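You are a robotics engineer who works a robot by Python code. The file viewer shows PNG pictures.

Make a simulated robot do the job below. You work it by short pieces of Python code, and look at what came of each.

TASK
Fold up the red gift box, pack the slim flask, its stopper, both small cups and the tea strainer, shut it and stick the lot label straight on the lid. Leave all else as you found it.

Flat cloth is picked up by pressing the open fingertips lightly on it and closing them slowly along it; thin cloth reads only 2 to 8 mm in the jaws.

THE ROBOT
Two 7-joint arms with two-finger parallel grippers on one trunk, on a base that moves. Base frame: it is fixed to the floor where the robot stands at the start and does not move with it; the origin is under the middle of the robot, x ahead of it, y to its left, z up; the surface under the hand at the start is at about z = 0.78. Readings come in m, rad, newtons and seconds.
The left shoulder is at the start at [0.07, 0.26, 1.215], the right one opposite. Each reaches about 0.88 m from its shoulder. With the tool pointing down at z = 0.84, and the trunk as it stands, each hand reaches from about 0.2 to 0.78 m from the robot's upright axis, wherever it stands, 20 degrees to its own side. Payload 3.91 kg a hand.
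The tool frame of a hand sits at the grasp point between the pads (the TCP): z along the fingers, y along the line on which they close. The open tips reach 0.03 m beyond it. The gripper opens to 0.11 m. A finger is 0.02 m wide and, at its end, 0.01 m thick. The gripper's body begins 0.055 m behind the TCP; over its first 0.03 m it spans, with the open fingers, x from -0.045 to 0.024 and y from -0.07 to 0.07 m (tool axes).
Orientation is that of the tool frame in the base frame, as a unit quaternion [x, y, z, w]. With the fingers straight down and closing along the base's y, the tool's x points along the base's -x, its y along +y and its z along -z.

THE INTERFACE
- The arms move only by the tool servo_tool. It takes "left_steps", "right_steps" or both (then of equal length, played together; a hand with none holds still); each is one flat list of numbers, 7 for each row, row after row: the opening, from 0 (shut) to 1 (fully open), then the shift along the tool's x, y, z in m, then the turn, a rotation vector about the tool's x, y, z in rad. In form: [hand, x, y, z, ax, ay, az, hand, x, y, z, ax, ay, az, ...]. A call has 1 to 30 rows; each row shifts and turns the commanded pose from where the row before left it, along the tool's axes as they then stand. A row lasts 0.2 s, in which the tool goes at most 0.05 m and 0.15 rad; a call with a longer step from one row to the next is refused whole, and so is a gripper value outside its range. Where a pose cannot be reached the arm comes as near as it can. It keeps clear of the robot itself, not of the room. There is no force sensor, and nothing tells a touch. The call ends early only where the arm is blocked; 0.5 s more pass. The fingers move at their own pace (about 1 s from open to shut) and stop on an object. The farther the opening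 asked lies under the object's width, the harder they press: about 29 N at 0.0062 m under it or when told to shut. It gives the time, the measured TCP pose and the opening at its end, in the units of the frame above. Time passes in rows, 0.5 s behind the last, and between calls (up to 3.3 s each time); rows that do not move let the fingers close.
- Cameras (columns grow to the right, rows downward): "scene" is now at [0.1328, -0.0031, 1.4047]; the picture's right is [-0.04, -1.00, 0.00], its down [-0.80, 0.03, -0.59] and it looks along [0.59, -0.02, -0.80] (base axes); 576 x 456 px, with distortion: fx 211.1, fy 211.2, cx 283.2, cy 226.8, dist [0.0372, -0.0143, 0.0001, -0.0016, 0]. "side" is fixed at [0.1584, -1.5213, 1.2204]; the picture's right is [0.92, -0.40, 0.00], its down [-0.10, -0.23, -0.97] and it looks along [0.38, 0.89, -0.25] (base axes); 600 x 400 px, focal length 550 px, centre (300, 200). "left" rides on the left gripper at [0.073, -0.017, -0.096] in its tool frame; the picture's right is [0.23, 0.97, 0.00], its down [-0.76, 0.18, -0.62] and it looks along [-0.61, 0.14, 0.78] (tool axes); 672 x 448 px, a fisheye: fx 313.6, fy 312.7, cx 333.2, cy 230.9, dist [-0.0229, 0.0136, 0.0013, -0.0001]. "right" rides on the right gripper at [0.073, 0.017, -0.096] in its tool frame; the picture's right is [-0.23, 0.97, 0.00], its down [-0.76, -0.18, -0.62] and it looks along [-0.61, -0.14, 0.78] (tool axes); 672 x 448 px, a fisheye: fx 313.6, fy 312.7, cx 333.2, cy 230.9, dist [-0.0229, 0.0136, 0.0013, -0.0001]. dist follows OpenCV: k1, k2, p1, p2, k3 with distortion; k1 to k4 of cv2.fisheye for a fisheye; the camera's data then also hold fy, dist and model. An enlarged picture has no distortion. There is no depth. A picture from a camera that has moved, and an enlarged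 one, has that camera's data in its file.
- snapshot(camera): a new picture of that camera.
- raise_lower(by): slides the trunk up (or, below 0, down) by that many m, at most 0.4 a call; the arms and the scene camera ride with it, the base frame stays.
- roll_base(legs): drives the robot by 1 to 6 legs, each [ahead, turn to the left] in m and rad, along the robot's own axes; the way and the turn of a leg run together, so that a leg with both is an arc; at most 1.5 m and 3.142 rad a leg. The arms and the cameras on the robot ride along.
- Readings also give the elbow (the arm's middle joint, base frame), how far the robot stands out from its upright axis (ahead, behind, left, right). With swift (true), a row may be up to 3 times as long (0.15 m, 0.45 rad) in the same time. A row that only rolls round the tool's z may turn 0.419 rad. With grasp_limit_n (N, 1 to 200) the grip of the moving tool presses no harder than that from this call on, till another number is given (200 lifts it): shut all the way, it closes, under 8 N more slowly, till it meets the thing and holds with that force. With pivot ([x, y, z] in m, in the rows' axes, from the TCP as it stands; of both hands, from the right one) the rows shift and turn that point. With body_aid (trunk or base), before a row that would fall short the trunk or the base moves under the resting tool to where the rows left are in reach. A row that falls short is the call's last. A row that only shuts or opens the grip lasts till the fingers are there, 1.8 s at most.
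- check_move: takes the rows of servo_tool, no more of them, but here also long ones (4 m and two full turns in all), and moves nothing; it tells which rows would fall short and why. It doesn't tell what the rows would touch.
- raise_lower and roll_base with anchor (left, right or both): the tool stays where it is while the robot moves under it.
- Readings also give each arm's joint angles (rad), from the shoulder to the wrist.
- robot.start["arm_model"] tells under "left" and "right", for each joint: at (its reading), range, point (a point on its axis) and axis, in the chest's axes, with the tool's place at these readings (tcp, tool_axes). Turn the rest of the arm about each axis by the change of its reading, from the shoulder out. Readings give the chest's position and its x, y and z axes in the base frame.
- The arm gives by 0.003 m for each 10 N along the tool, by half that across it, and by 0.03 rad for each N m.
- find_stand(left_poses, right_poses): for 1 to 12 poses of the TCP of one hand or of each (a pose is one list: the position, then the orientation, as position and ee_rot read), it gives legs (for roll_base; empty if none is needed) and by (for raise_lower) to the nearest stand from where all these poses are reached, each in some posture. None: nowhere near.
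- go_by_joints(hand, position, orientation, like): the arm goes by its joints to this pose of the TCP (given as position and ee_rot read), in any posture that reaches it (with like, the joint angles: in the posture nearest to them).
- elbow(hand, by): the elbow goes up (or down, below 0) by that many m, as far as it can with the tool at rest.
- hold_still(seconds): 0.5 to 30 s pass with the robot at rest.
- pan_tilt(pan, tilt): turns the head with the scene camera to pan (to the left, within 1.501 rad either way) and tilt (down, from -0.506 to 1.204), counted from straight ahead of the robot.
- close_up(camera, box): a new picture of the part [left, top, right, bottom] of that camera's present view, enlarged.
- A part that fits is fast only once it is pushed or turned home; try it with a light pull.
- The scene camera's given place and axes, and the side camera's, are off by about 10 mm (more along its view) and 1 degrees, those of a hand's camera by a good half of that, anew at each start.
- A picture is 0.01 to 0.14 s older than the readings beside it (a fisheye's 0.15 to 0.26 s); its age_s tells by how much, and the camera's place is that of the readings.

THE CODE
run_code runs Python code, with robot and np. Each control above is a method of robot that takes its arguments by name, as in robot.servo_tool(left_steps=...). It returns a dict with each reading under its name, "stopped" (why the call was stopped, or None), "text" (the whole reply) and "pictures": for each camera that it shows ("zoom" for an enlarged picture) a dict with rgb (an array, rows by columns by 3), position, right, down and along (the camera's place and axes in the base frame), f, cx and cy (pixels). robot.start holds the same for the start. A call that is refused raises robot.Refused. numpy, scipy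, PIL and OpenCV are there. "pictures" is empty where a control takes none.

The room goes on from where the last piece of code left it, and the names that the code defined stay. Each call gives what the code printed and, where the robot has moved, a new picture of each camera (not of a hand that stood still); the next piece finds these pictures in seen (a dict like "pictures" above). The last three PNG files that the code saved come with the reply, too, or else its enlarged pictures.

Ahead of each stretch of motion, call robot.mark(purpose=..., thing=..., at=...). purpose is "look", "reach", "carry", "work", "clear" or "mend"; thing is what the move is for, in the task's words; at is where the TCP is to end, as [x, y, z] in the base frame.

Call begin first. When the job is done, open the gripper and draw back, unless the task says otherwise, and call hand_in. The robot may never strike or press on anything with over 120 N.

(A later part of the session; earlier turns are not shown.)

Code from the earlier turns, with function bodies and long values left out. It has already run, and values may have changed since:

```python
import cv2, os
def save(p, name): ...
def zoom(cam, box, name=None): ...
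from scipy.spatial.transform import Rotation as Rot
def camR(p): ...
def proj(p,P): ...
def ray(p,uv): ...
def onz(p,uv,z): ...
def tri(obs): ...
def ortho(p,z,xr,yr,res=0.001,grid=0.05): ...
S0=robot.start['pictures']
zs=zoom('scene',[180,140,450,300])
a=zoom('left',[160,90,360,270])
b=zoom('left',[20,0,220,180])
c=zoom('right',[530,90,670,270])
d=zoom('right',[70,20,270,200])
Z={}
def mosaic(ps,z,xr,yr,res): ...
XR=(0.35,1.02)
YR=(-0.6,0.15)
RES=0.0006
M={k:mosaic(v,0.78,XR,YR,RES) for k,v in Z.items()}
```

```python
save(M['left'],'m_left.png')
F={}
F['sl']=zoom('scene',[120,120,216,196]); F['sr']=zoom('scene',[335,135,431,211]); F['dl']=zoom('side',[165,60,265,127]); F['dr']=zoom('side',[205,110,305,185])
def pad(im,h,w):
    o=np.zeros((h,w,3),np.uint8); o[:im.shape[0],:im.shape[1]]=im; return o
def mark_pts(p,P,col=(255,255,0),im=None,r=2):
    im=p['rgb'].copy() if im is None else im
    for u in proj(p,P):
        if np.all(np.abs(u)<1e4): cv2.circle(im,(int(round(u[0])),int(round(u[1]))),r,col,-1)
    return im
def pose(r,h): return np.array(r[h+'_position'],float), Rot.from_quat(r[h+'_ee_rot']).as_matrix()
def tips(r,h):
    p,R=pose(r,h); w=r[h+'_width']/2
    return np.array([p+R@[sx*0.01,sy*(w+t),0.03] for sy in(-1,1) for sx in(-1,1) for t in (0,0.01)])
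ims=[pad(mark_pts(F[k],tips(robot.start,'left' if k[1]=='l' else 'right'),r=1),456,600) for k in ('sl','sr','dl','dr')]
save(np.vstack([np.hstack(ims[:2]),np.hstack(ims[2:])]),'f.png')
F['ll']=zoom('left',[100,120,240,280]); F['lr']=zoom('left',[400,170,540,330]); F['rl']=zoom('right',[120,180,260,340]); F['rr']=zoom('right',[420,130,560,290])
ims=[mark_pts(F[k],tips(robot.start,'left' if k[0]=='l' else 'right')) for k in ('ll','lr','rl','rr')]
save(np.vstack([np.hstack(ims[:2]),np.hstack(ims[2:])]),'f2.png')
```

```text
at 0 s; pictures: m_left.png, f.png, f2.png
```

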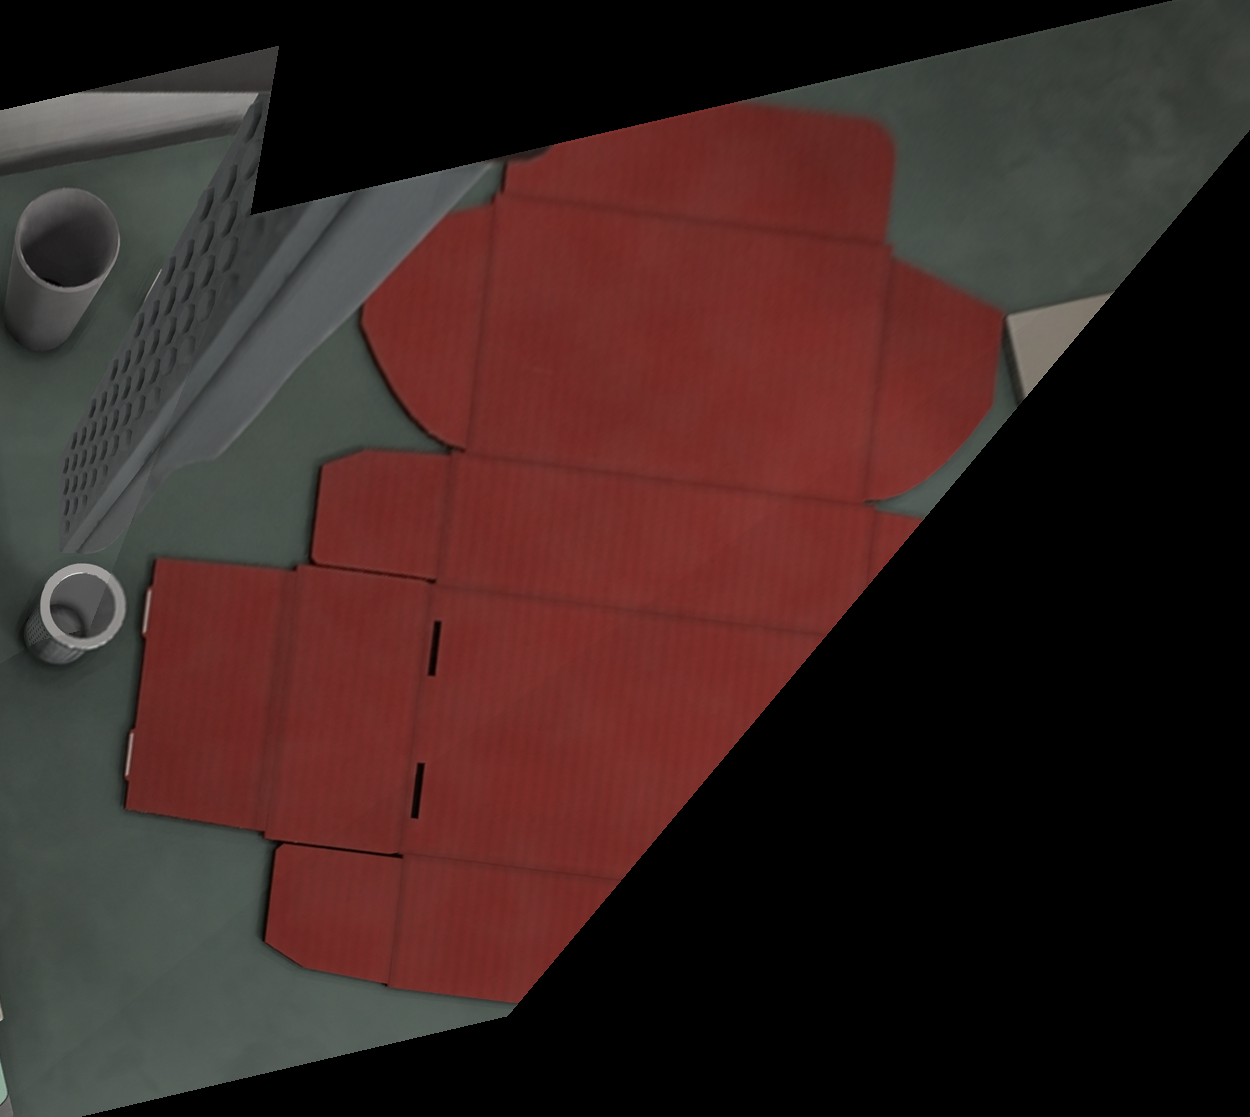

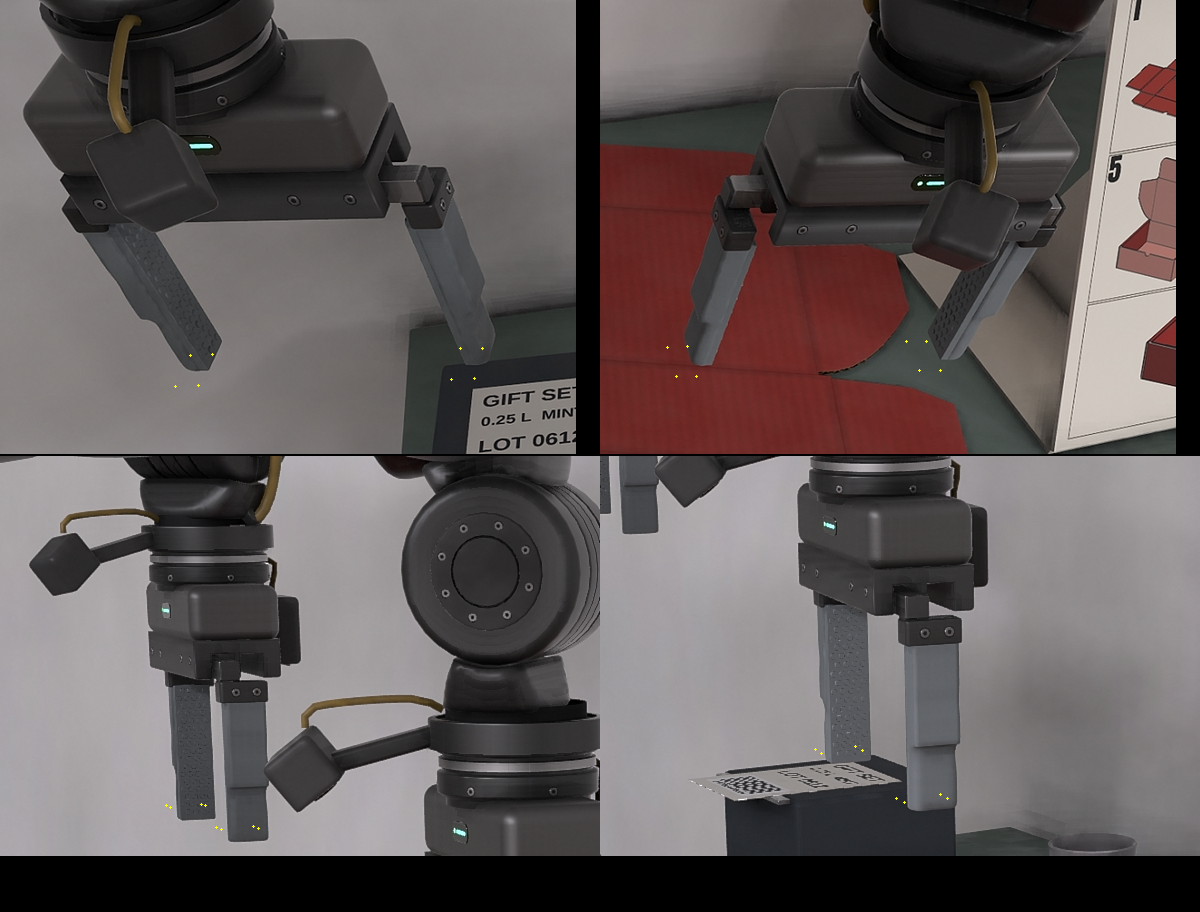

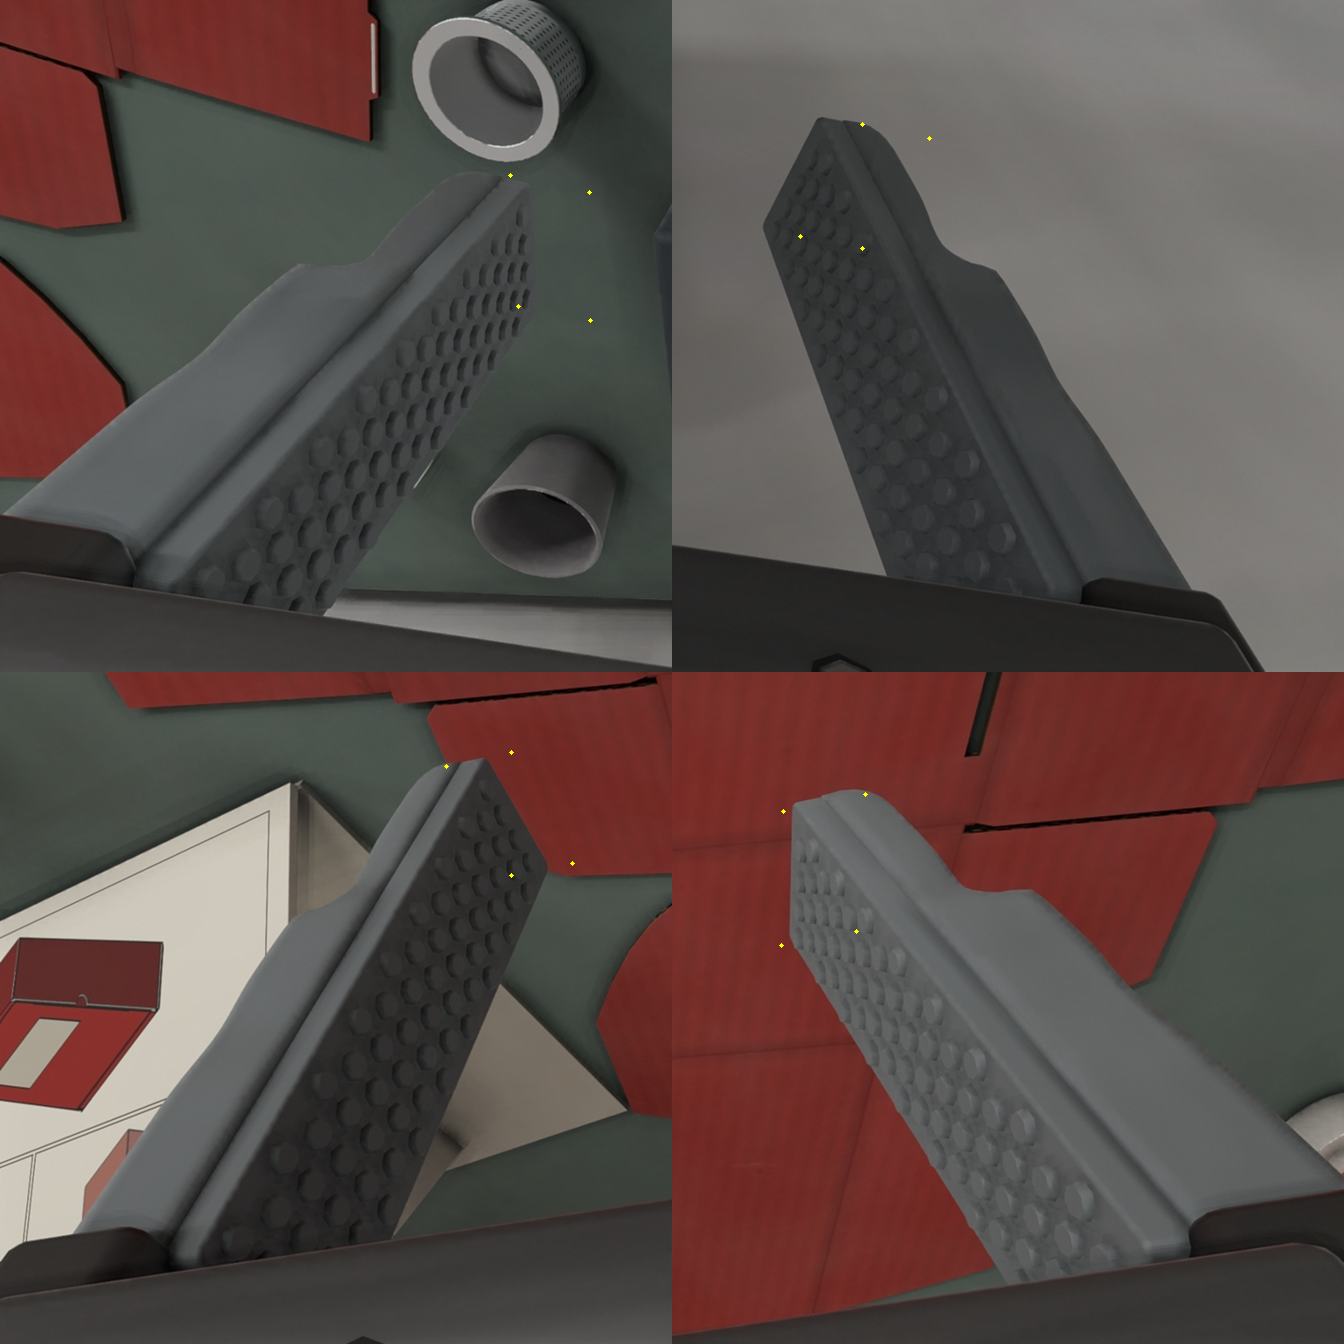

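```python
from scipy.optimize import least_squares
def mxy(c,r): return np.array([XR[1]-r*RES,YR[1]-c*RES,0.78])
pts={'A':dict(scene=(160,536),side=(172,558),right=(146,563),left=(156,559)),
'B':dict(scene=(125,793),side=(142,805),right=(110,816),left=(126,807)),
'C':dict(scene=(1165,677),right=(1152,692)),
'D':dict(scene=(1127,932),side=(1118,939),right=(1121,948)),
'S1':dict(scene=(442.5,632),side=(447,648),right=(427,655.5),left=(435,648)),
'S2':dict(scene=(421.5,778),side=(428.5,790),right=(406.5,800),left=(418,790.5)),
'S3':dict(scene=(867,691.5),side=(859.5,703.5),right=(852,710)),
'S4':dict(scene=(845.5,837.5),side=(840.5,846),right=(833,855)),
'E':dict(scene=(517,159),left=(497,195)),
'F':dict(right=(906,242),left=(892,244)),
'G':dict(scene=(1041,288),right=(1020,315),left=(1004,318)),
'H':dict(scene=(264,930),side=(277,939),right=(249,952),left=(265,940)),
'I':dict(scene=(375,297),side=(378,320),left=(362,322))}
cams=['scene','side','right','left']
fobs=[('left','ll','left',1,-1,0,(528,183)),('left','ll','left',-1,-1,0,(533,310)),('left','lr','left',1,1,0,(149,118)),('left','lr','left',-1,1,0,(91,227)),
('right','rl','right',1,-1,0,(483,86)),('right','rl','right',-1,-1,0,(549,199)),('right','rr','right',1,1,0,(121,131)),('right','rr','right',-1,1,0,(119,268)),
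('scene','sl','left',1,1,0,(208,371)),('scene','sl','left',-1,1,0,(222,341)),('scene','sl','left',1,-1,0,(466,364)),
('scene','sr','right',1,1,0,(112,365)),('scene','sr','right',1,-1,0,(342,359)),('scene','sr','right',-1,-1,0,(327,332)),
('side','dl','left',1,1,0,(180,364)),('side','dl','left',-1,1,0,(215,362)),('side','dl','left',1,-1,0.008,(232,385)),('side','dl','left',-1,-1,0.008,(268,383)),
('side','dr','right',1,1,0,(230,306)),('side','dr','right',-1,1,0,(271,303)),('side','dr','right',1,-1,0.008,(312,355)),('side','dr','right',-1,-1,0.008,(356,351))]
names=list(pts)
def resid(v,verbose=False):
    C={c:(v[6*i:6*i+3],Rot.from_rotvec(v[6*i+3:6*i+6]).as_matrix()) for i,c in enumerate(cams)}
    z0=v[24]; tipz=v[25]; hw=v[26]; XY=v[27:].reshape(-1,2); out=[]
    for n,xy in zip(names,XY):
        for c,cr in pts[n].items():
            o=S0[c]['position']; d=mxy(*cr)-o; d=C[c][1]@(d/np.linalg.norm(d)); X=np.r_[xy,z0]-(o+C[c][0])
            e=X-d*(d@X); out+=list(e/0.0005)
            if verbose: print(n,c,e*1000)
    for c,k,h,sx,sy,t,uv in fobs:
        p,R=pose(robot.start,h); P=p+R@[sx*hw,sy*(robot.start[h+'_width']/2+t),tipz]
        d=C[c][1]@ray(F[k],uv)[0]; X=P-(F[k]['position']+C[c][0]); e=X-d*(d@X); out+=list(e/(0.0004 if c==h else 0.001))
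        if verbose: print(c,k,e*1000)
    for i,c in enumerate(cams):
        s=1 if i<2 else 0.6
        out+=list(v[6*i:6*i+3]/(0.007*s))+list(v[6*i+3:6*i+6]/(0.012*s))
    out+=[(tipz-0.03)/0.001,(hw-0.01)/0.001]
    return np.array(out)
v0=np.r_[np.zeros(24),0.78,0.03,0.01,np.concatenate([mxy(*list(pts[n].values())[0])[:2] for n in names])]
sol=least_squares(resid,v0); v=sol.x
resid(v,True); print(v[:24].reshape(4,6),v[24:27]); cov=np.linalg.inv(sol.jac.T@sol.jac); print(np.sqrt(np.diag(cov))[:31])
for n,xy in zip(names,v[27:].reshape(-1,2)): print(n,xy)
```

```text
A scene [-0.4532  0.1377 -0.3855]
A side [ 0.6648 -0.3062 -0.3091]
A right [-0.627   0.2952 -0.0805]
A left [ 0.4154 -0.1267  0.2757]
B scene [ 0.1548 -0.0761  0.089 ]
B side [ 0.0166 -0.0264 -0.082 ]
B right [ 0.2328 -0.0738 -0.0556]
B left [-0.4043  0.1762 -0.122 ]
C scene [0.4164 0.3291 0.0298]
C right [-0.4164 -0.3291  0.1605]
D scene [0.1753 0.0578 0.0416]
D side [0.4373 0.0435 0.3939]
D right [-0.6126 -0.1013  0.1786]
S1 scene [-0.1374 -0.1725 -0.0787]
S1 side [-0.0204 -0.064  -0.2282]
S1 right [0.2727 0.2062 0.2228]
S1 left [-0.115   0.0304 -0.0707]
S2 scene [-0.17   -0.2487 -0.0728]
S2 side [-0.0319 -0.0474 -0.1818]
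S2 right [0.2647 0.068  0.0766]
S2 left [-0.0628  0.228  -0.2275]
S3 scene [0.1451 0.0811 0.06  ]
S3 side [-0.2653  0.0614 -0.1012]
S3 right [ 0.1203 -0.1426  0.0892]
S4 scene [0.2387 0.1077 0.0828]
S4 side [-0.0152 -0.0343 -0.1041]
S4 right [-0.2235 -0.0734  0.0141]
E scene [-0.2332 -0.0427 -0.277 ]
E left [0.2332 0.0427 0.21  ]
F right [0.3342 0.3486 0.2618]
F left [-0.3342 -0.3486  0.2775]
G scene [-0.933  -0.7362 -0.4969]
G right [0.2531 0.339  0.049 ]
G left [ 0.6799  0.3972 -0.1695]
H scene [ 0.0258 -0.0875  0.0136]
H side [ 0.4779 -0.1373 -0.1541]
H right [0.23   0.126  0.0727]
H left [-0.7337  0.0989  0.0246]
I scene [0.803  0.1426 0.8707]
I side [-0.5661  0.1547 -0.3483]
I left [-0.2369 -0.2973  0.0511]
left ll [0.0331 0.0347 0.0039]
left ll [ 0.1761  0.4083 -0.0374]
left lr [-0.1075 -0.3017 -0.2114]
left lr [ 0.2542 -0.1887  0.0726]
right rl [ 0.0873  0.3849 -0.1883]
right rl [-0.2104  0.2459 -0.29  ]
right rr [ 0.1676 -0.4732 -0.067 ]
right rr [ 0.0836 -0.5815 -0.1312]
scene sl [-0.1269  0.1387 -0.0267]
scene sl [-0.04    0.1791  0.102 ]
scene sl [-0.697   1.5092  0.0337]
scene sr [-0.035  -0.9134  0.4087]
scene sr [ 0.2855  0.9659 -0.4399]
scene sr [0.5924 0.2403 0.4082]
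side dl [0.2724 0.0749 1.2386]
side dl [-0.1148  0.1383  1.0263]
side dl [-0.7909  0.2663  0.6826]
side dl [-0.7176  0.2438  0.5685]
side dr [ 0.1833 -0.0605 -0.021 ]
side dr [-0.4571  0.1669  0.0961]
side dr [-0.2209  0.1826  0.4851]
side dr [-0.9217  0.4155  0.3968]
[[ 0.0053  0.0044 -0.0004  0.0016  0.0141  0.0041]
 [ 0.0011  0.0002  0.0006  0.0036  0.0021  0.003 ]
 [ 0.002   0.     -0.0048  0.0064 -0.0084 -0.0026]
 [-0.0002  0.0089 -0.0014 -0.0084 -0.0052 -0.0083]] [0.7818 0.0297 0.0098]
[0.001  0.0017 0.0014 0.0017 0.0019 0.0017 0.0023 0.0028 0.0021 0.001  0.0015 0.0011 0.0004 0.0004 0.001  0.0014 0.002  0.0013 0.0004 0.0003 0.001  0.0012
 0.0018 0.0012 0.0011 0.0009 0.0001 0.0006 0.0005 0.0005 0.0005]
A [0.685  0.0608]
B [0.5355 0.081 ]
C [ 0.6055 -0.5329]
D [ 0.4557 -0.5131]
S1 [ 0.63   -0.1065]
S2 [ 0.5444 -0.0948]
S3 [ 0.5963 -0.3574]
S4 [ 0.5108 -0.3457]
E [ 0.9043 -0.1483]
F [ 0.8741 -0.3904]
G [ 0.8295 -0.4571]
H [ 0.455  -0.0017]
I [ 0.8267 -0.0653]
at 0 s; pictures: none, as the robot has not moved
```

```python
CAL={}
def setcal(v):
    for i,c in enumerate(cams):
        dt=v[6*i:6*i+3]; dr=v[6*i+3:6*i+6]
        B=pose(robot.start,c)[1] if c in('left','right') else camR(S0[c]).T
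        CAL[c]=(B.T@dt,B.T@dr)
setcal(v)
ST={'r':robot.start}
def fix(p,cam,r=None):
    r=r or ST['r']
    B=pose(r,cam)[1] if cam in('left','right') else camR(p).T
    dt=B@CAL[cam][0]; dR=Rot.from_rotvec(B@CAL[cam][1]).as_matrix()
    q=dict(p); q['position']=np.array(p['position'])+dt; R=camR(p)
    q['right'],q['down'],q['along']=[dR@a for a in R]; q['raw']=p; q['cam']=cam; q['state']=r
    return q
print(Z['scene'][0]['along'],S0['scene']['along'])
def zf(cam,box,name=None): return fix(zoom(cam,box,name),cam)
def snap(cam):
    r=robot.snapshot(camera=cam); return fix(r['pictures'][cam],cam)
ZF={k:[fix(p,k) for p in ps] for k,ps in Z.items()}
BP=dict(zip(names,v[27:].reshape(-1,2)))
c0=(BP['S1']+BP['S2']+BP['S3']+BP['S4'])/4
vv=(BP['A']+BP['B']-BP['C']-BP['D']); vv/=np.linalg.norm(vv)
yaw0=np.arctan2(vv[1],vv[0])-np.pi/2
print(c0,np.degrees(yaw0))
def frame(c,yaw,z=0.0):
    T=np.eye(4); T[:3,:3]=Rot.from_euler('z',yaw).as_matrix(); T[:3,3]=[c[0],c[1],z]; return T
def tf(T,P):
    P=np.array(P,float); return P@T[:3,:3].T+T[:3,3]
TB=frame(c0,yaw0)
def orthoT(ps,T,z,xr,yr,res,grid=0.02):
    if isinstance(ps,dict): ps=[ps]
    xs=np.arange(xr[1],xr[0],-res); ys=np.arange(yr[1],yr[0],-res)
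    X,Y=np.meshgrid(xs,ys,indexing='ij'); P=tf(T,np.c_[X.ravel(),Y.ravel(),np.full(X.size,z)])
    out=np.zeros(X.shape+(3,),np.uint8); best=np.full(X.shape,-1e9)
    for p in ps:
        uv=proj(p,P).astype(np.float32); h,w=p['rgb'].shape[:2]
        front=((P-p['position'])@p['along'])>0
        m=np.minimum(np.minimum(uv[:,0],w-1-uv[:,0]),np.minimum(uv[:,1],h-1-uv[:,1])); m[~front]=-1; m=m.reshape(X.shape)
        im=cv2.remap(p['rgb'],uv[:,0].reshape(X.shape),uv[:,1].reshape(X.shape),cv2.INTER_CUBIC)
        sel=(m>best)&(m>0); out[sel]=im[sel]; best[sel]=m[sel]
    if grid:
        for x in np.arange(np.ceil(xr[0]/grid)*grid,xr[1],grid):
            r=int(round((xr[1]-x)/res)); cv2.line(out,(0,r),(8,r),(255,255,0),1); cv2.putText(out,'%d'%round(x*1000),(10,r+4),0,0.35,(255,255,0),1)
        for y in np.arange(np.ceil(yr[0]/grid)*grid,yr[1],grid):
            c=int(round((yr[1]-y)/res)); cv2.line(out,(c,0),(c,8),(255,255,0),1); cv2.putText(out,'%d'%round(y*1000),(c-10,20),0,0.35,(255,255,0),1)
    return out
im=orthoT(ZF['scene'],TB,0.7818,(-0.18,0.42),(-0.32,0.32),0.0005)
save(np.clip((im.astype(float)-20)*1.7,0,255).astype(np.uint8),'b_scene.png')
im=orthoT(ZF['right'],TB,0.7818,(-0.17,0.18),(-0.32,0.0),0.00025)
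save(np.clip((im.astype(float)-20)*2,0,255).astype(np.uint8),'b_right.png')
```

```text
[ 0.5939 -0.0226 -0.8043] [ 0.5939 -0.0226 -0.8043]
[ 0.5704 -0.2261] -7.63928771680437
at 0 s; pictures: b_scene.png, b_right.png
```

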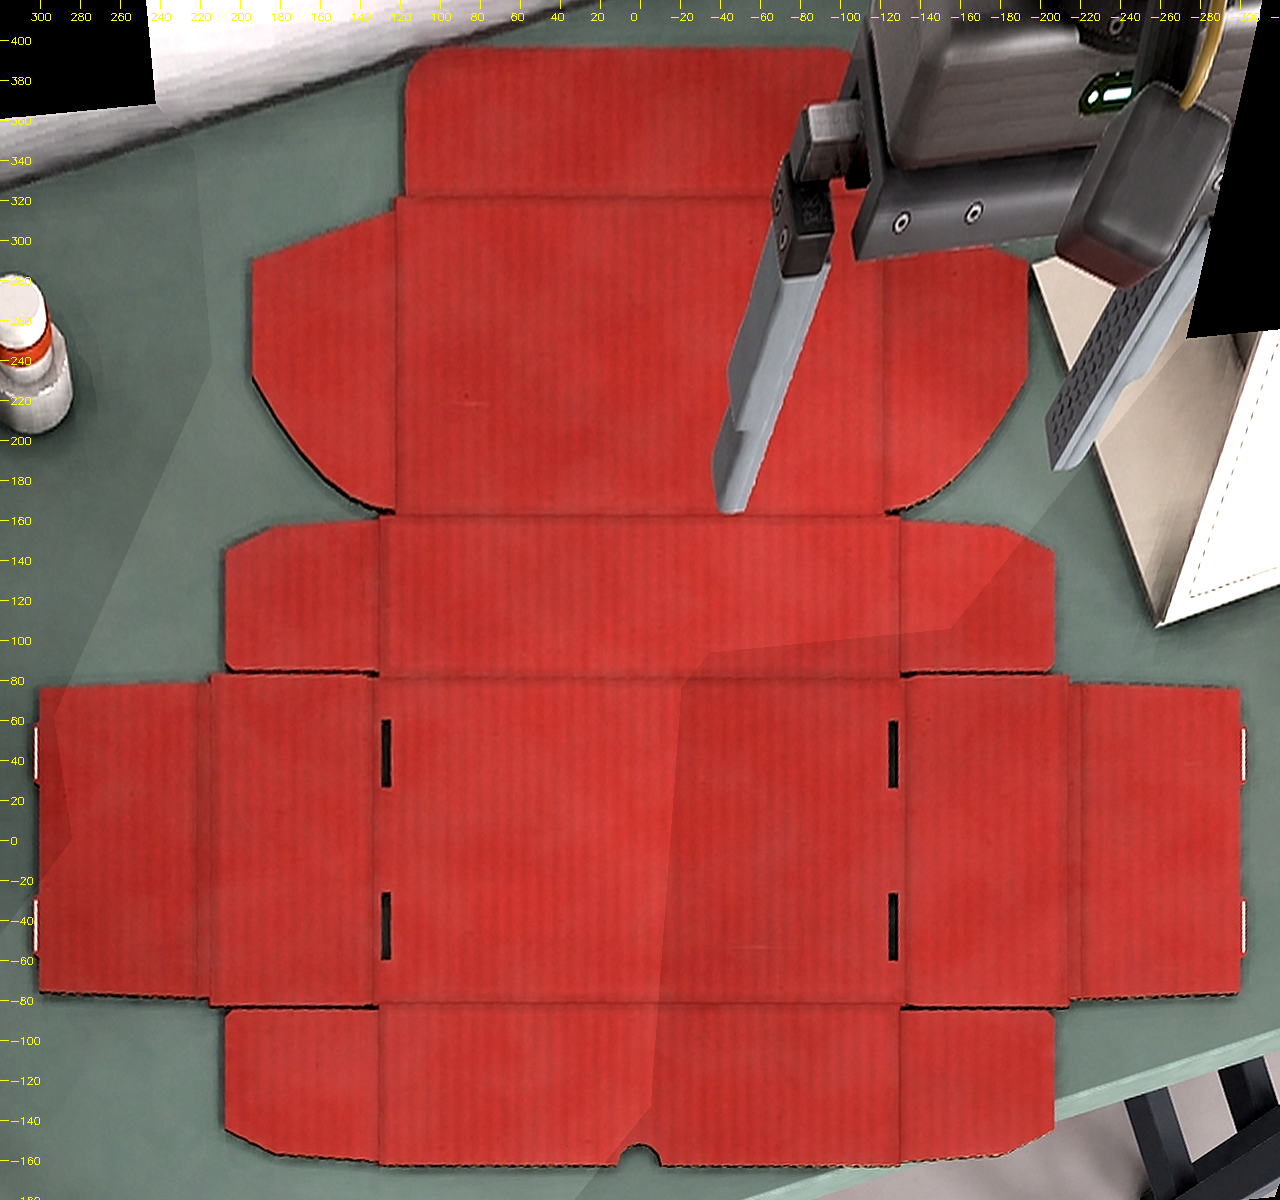

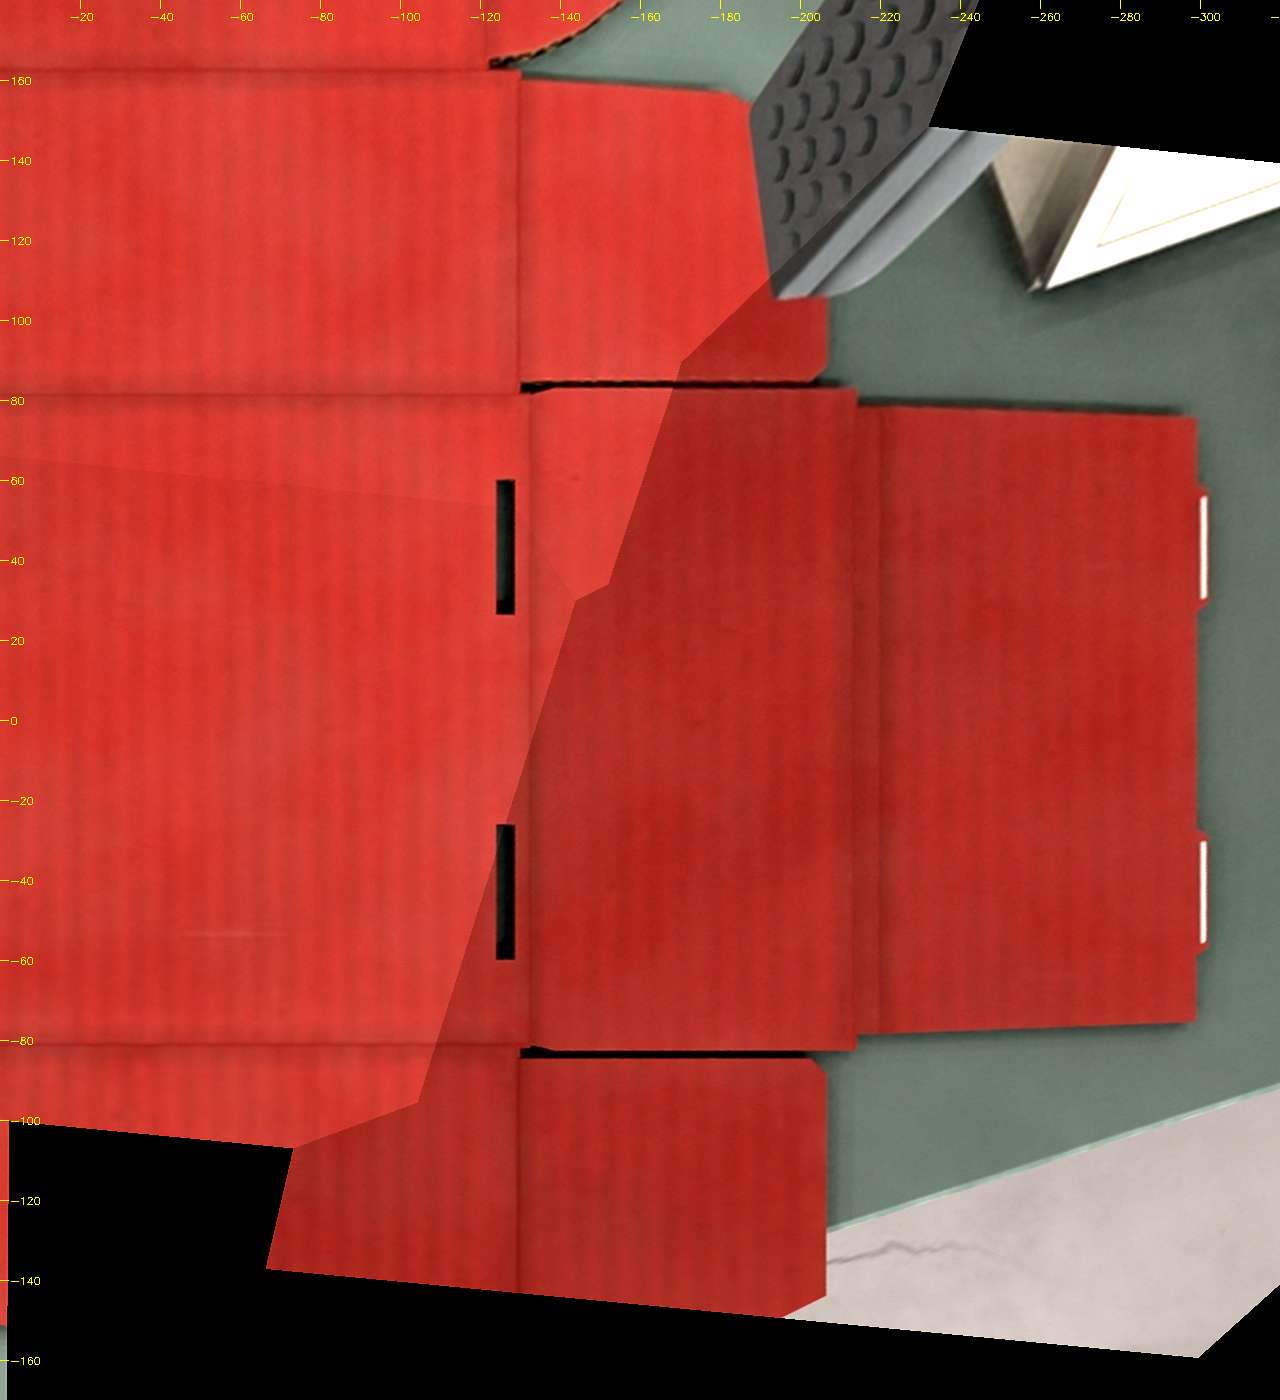

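```python
G={}
G['sc']=zf('scene',[385,90,575,240]); G['sd']=zf('side',[285,125,585,350])
G['si']=zf('scene',[185,160,281,236]); G['di']=zf('side',[210,150,320,223])
G['sf']=zf('scene',[175,222,271,298]); G['df']=zf('side',[125,160,225,227])
save(np.hstack([pad(G['sc']['rgb'],456,600),pad(G['sd']['rgb'],456,600)]),'a.png')
up=lambda im,s=2: cv2.resize(im,None,fx=s,fy=s,interpolation=cv2.INTER_CUBIC)
save(np.vstack([pad(up(G['si']['rgb']),912,1200),up(G['di']['rgb'])[100:600]]),'b.png')
save(np.vstack([pad(up(G['sf']['rgb']),912,1200),up(G['df']['rgb'])[150:650]]),'c.png')
```

```text
at 0 s; pictures: a.png, b.png, c.png
```

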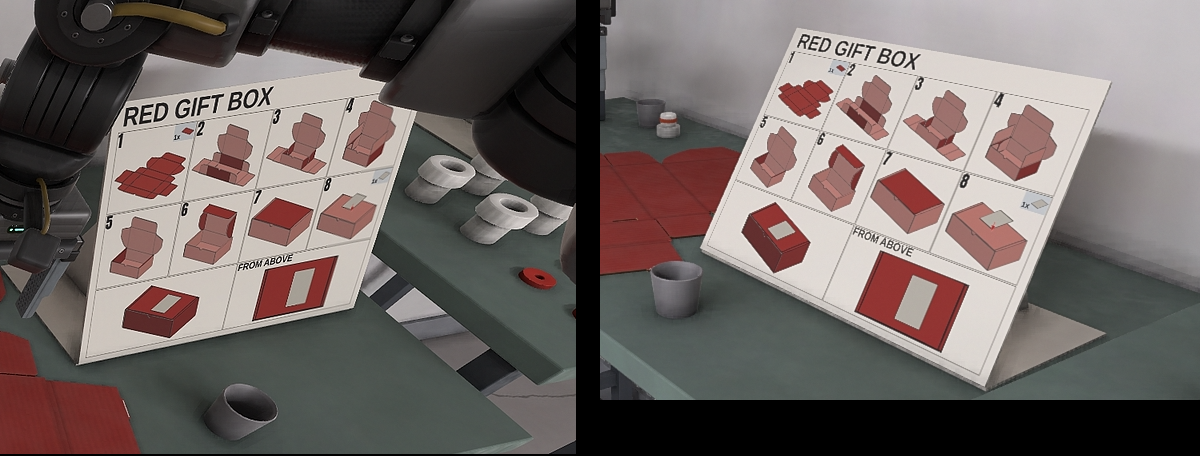

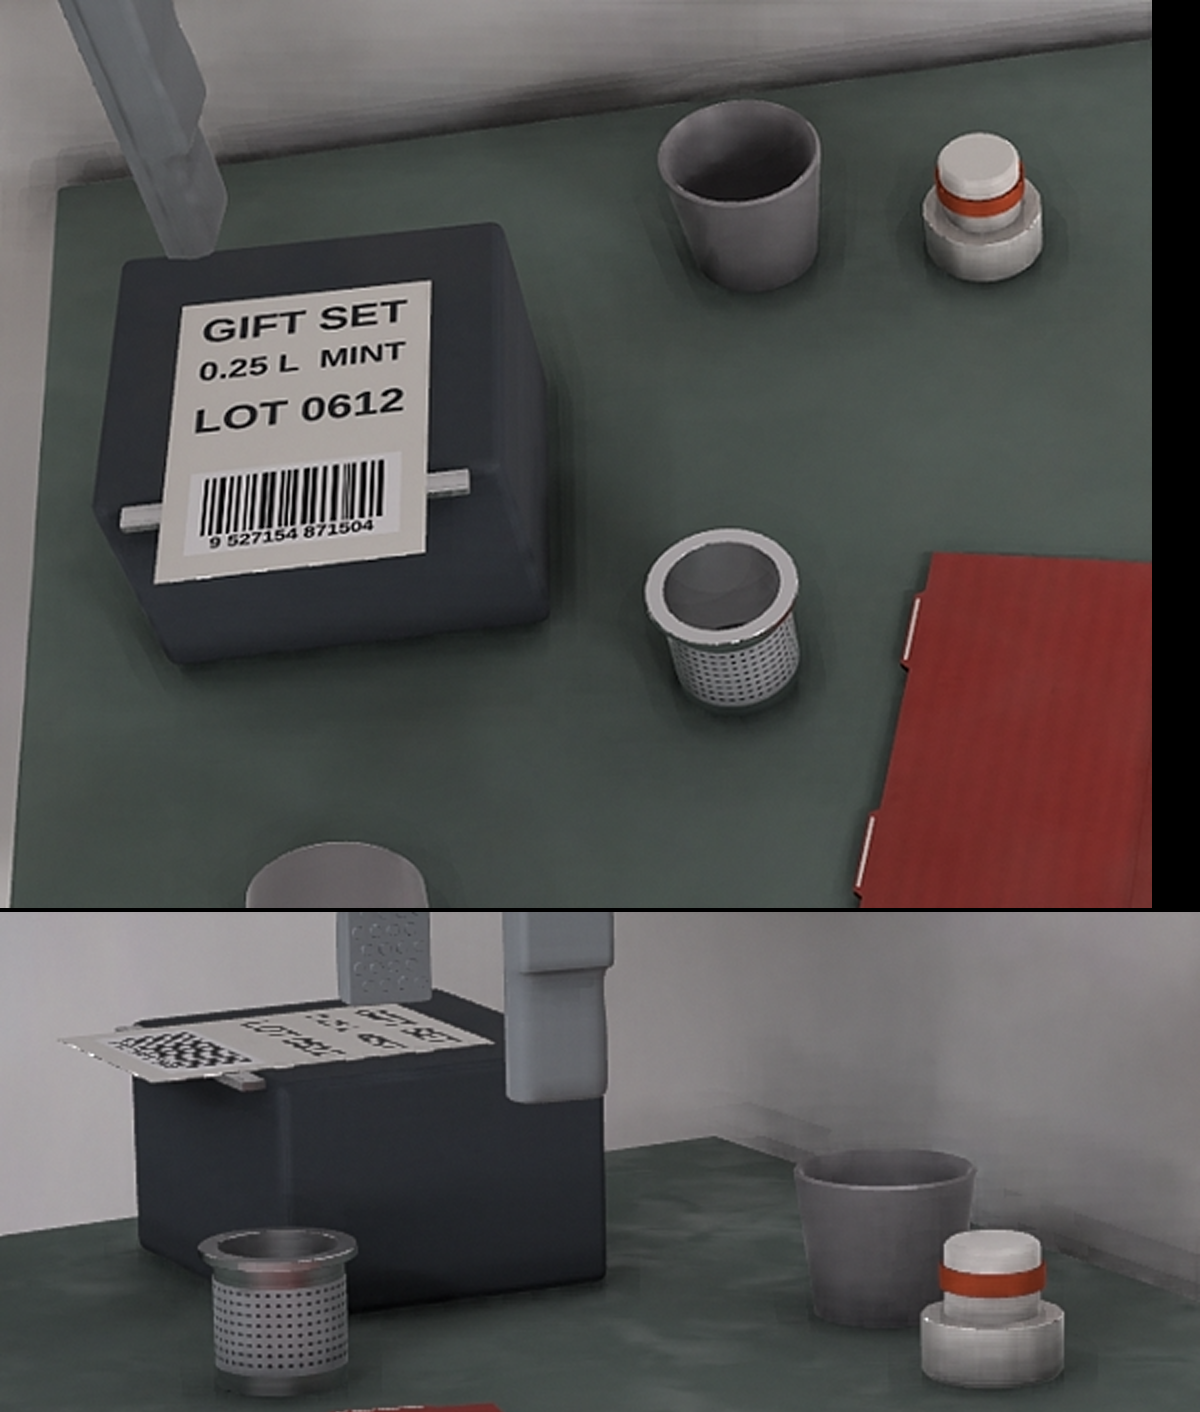

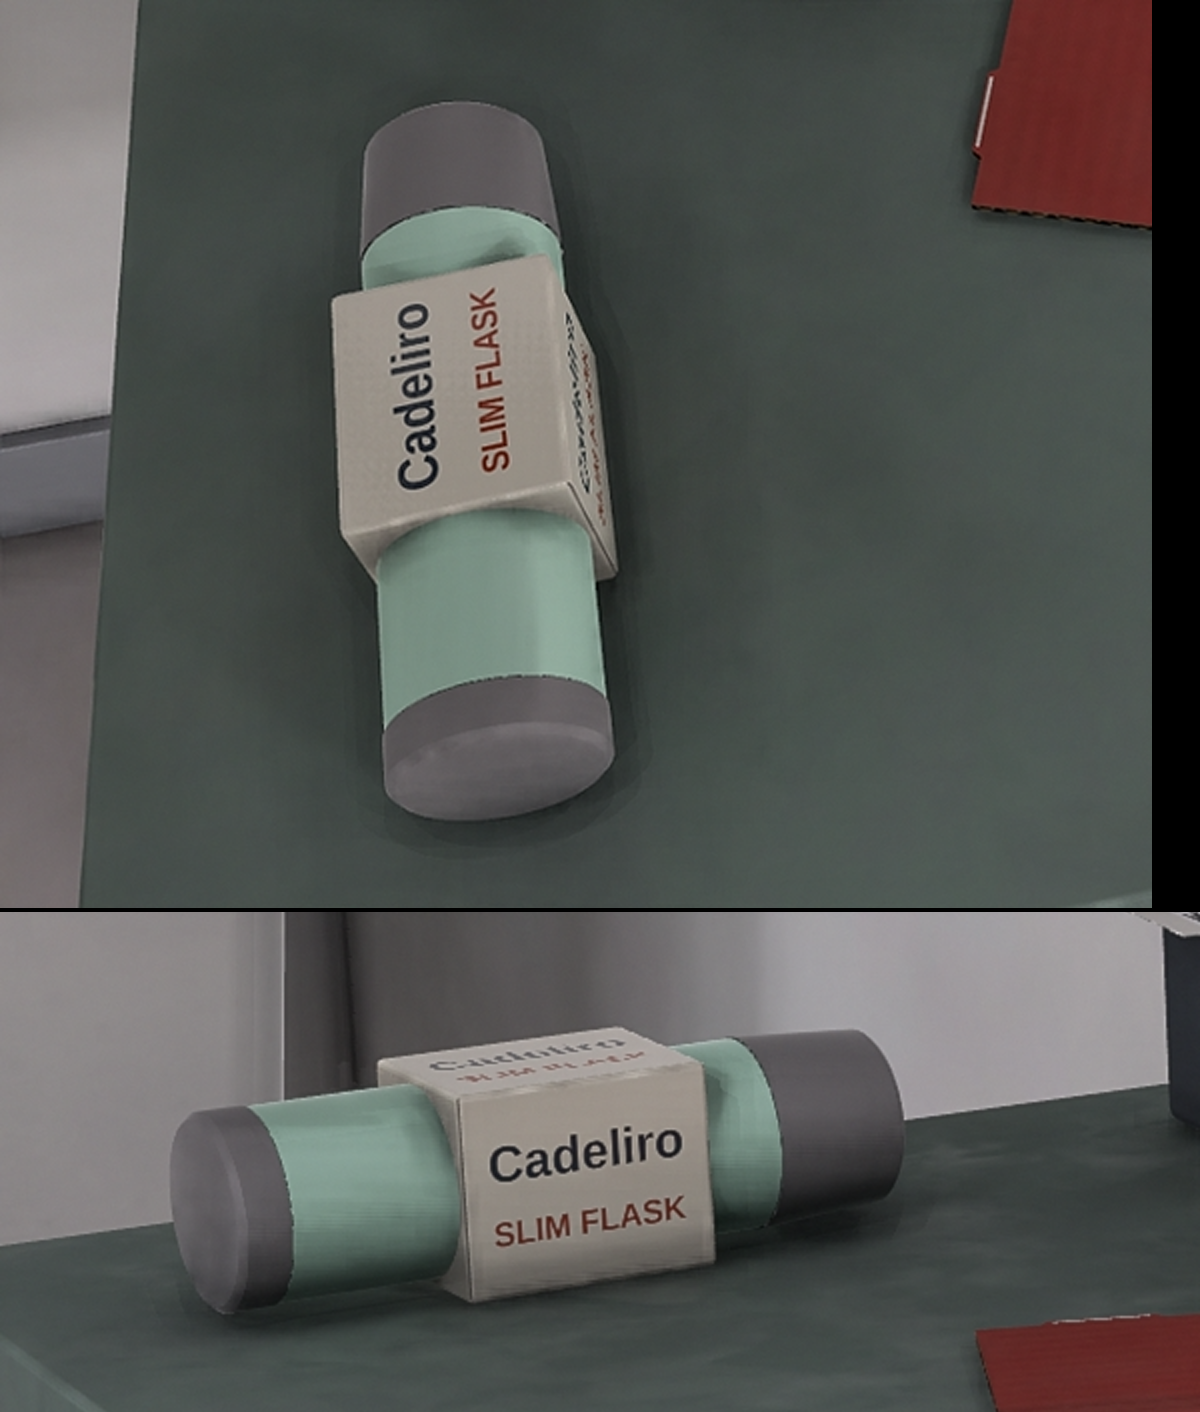

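```python
def T2(n,k1,u1,k2,u2):
    X,e=tri([(G[k1],u1),(G[k2],u2)]); print(n,X,e); return X
si=lambda x,y:(x/2-0.25,y/2-0.25); di=lambda x,y:(x/2-0.25,(y-912+100)/2-0.25); df=lambda x,y:(x/2-0.25,(y-912+150)/2-0.25)
OB={}
OB['lab_nl']=T2('label near left','si',si(154,583),'di',di(58,1040))
OB['lab_nr']=T2('label near right','si',si(425,552),'di',di(150,1081))
OB['lab_fr']=T2('label far right','si',si(432,280),'di',di(494,1042))
OB['lab_fl']=T2('label far left','si',si(182,306),'di',di(394,1005))
T2('bar right','si',si(469,476),'di',di(254,1082))
T2('table far left','si',si(58,187),'di',di(716,1136))
OB['strainer']=T2('strainer top','si',si(722,584),'di',di(278,1245))
OB['cup1']=T2('cup1 top','si',si(739,152),'di',di(885,1169))
OB['stopper']=T2('stopper top','si',si(979,157),'di',di(992,1239))
def wid(k,u1,u2,X):
    d=(X-G[k]['position'])@G[k]['along']; return abs(u1-u2)/2*d/G[k]['f']
print('strainer rim',wid('di',198,358,OB['strainer']),'body',wid('di',212,348,OB['strainer']))
print('cup rim',wid('di',794,976,OB['cup1']),'bottom',2*wid('di',815,885,OB['cup1']))
print('stopper top',wid('di',943,1041,OB['stopper']),'base',wid('di',921,1064,OB['stopper']), 'base h',wid('di',1316,1378,OB['stopper']))
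a=T2('sleeve near right top','sf',si(568,484),'df',df(460,1097)); b=T2('sleeve far right top','sf',si(548,254),'df',df(703,1064))
c=T2('sleeve near left top','sf',si(342,533),'df',df(379,1059)); d=T2('sleeve far left top','sf',si(332,297),'df',df(620,1027))
T2('sleeve near right bottom','sf',si(617,575),'df',df(472,1301))
e=T2('flask near end','sf',si(502,771),'df',df(203,1216))
OB['flask']=(a+b+c+d)/4; print(OB['flask'],np.linalg.norm(a-c),np.linalg.norm(a-b),np.degrees(np.arctan2(*(b+d-a-c)[[1,0]])))
print('far end top',onz(G['sf'],si(455,101),0.779+0.052))
OB['cup2']=T2('cup2','sc',(250,402),'sd',(677-600,271))
T2('card bl','sc',(78,364),'sd',(701-600,247)); T2('card br','sc',(355,308),'sd',(987-600,386))
T2('card 1tl','sc',(116,131),'sd',(792-600,51));T2('card R','sc',(124,108),'sd',(801-600,35))
sc0=fix(S0['scene'],'scene'); 
print('table', onz(sc0,[(180,316),(565,238),(190,176)],0.779), onz(G['sc'],[(531,435)],0.779))
for q in [(178,316)]: pass
print('edge',tf(TB,[[-0.162,-0.105,0],[-0.13,-0.207,0],[-0.091,-0.32,0]]))
```

```text
label near left [0.6174 0.2757 0.8545] [array([-0. ,  0.7]), array([ 0.5, -0.4])]
label near right [0.6257 0.1999 0.8552] [array([-0. ,  0.8]), array([ 0.5, -0.5])]
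label far right [0.739  0.2133 0.8553] [array([0. , 0.5]), array([ 0.3, -0.4])]
label far left [0.7312 0.2898 0.854 ] [array([0. , 0.6]), array([ 0.4, -0.4])]
bar right [0.6557 0.1914 0.8541] [array([-0. ,  1.1]), array([ 0.8, -0.8])]
table far left [0.8772 0.3871 0.7787] [array([0. , 0.4]), array([ 0.3, -0.3])]
strainer top [0.6408 0.1211 0.8202] [array([-0. ,  0.8]), array([ 0.6, -0.6])]
cup1 top [0.8345 0.1282 0.8235] [array([-0. ,  0.1]), array([ 0.1, -0.1])]
stopper top [0.8342 0.0456 0.8193] [array([ 0. , -0.1]), array([-0.1,  0.1])]
strainer rim 0.04658517071629022 body 0.03959739510884668
cup rim 0.05540175368529329 bottom 0.04261673360407176
stopper top 0.028644770355461233 base 0.04179798123296894 base h 0.018122201653455065
sleeve near right top [0.4235 0.171  0.8346] [array([ 0. , -0.4]), array([-0.3,  0.2])]
sleeve far right top [0.4898 0.185  0.8345] [array([-0. ,  0.4]), array([ 0.3, -0.2])]
sleeve near left top [0.4116 0.2242 0.8349] [array([-0. ,  0.4]), array([ 0.3, -0.2])]
sleeve far left top [0.4785 0.2391 0.8346] [array([-0. ,  0.6]), array([ 0.5, -0.3])]
sleeve near right bottom [0.4234 0.1708 0.7801] [array([-0. ,  0.4]), array([ 0.3, -0.2])]
flask near end [0.3599 0.1851 0.8067] [array([-0.2,  2.9]), array([ 2.4, -1.1])]
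[0.4509 0.2048 0.8347] 0.05448903117329846 0.06778171918469432 12.242154380660917
far end top [[0.5424 0.2184 0.831 ]]
cup2 [ 0.5482 -0.64    0.8233] [array([ 0. , -0.3]), array([-0.2,  0.2])]
card bl [ 0.6427 -0.4979  0.785 ] [array([ 0.1, -0.9]), array([-0.6,  0.6])]
card br [ 0.7282 -0.9115  0.7851] [array([ 0.4, -1.5]), array([-1.5,  1.8])]
card 1tl [ 0.777  -0.4774  1.0177] [array([-0.1,  0.4]), array([ 0.2, -0.3])]
card R [ 0.7878 -0.48    1.0375] [array([-0.2,  0.5]), array([ 0.2, -0.3])]
table [[ 0.2927  0.2822  0.779 ]
 [ 0.5052 -0.9848  0.779 ]
 [ 0.8727  0.383   0.779 ]] [[ 0.5201 -0.9924  0.779 ]]
edge [[ 0.3958 -0.3086  0.    ]
 [ 0.414  -0.414   0.    ]
 [ 0.4376 -0.5312  0.    ]]
at 0 s; pictures: none, as the robot has not moved
```

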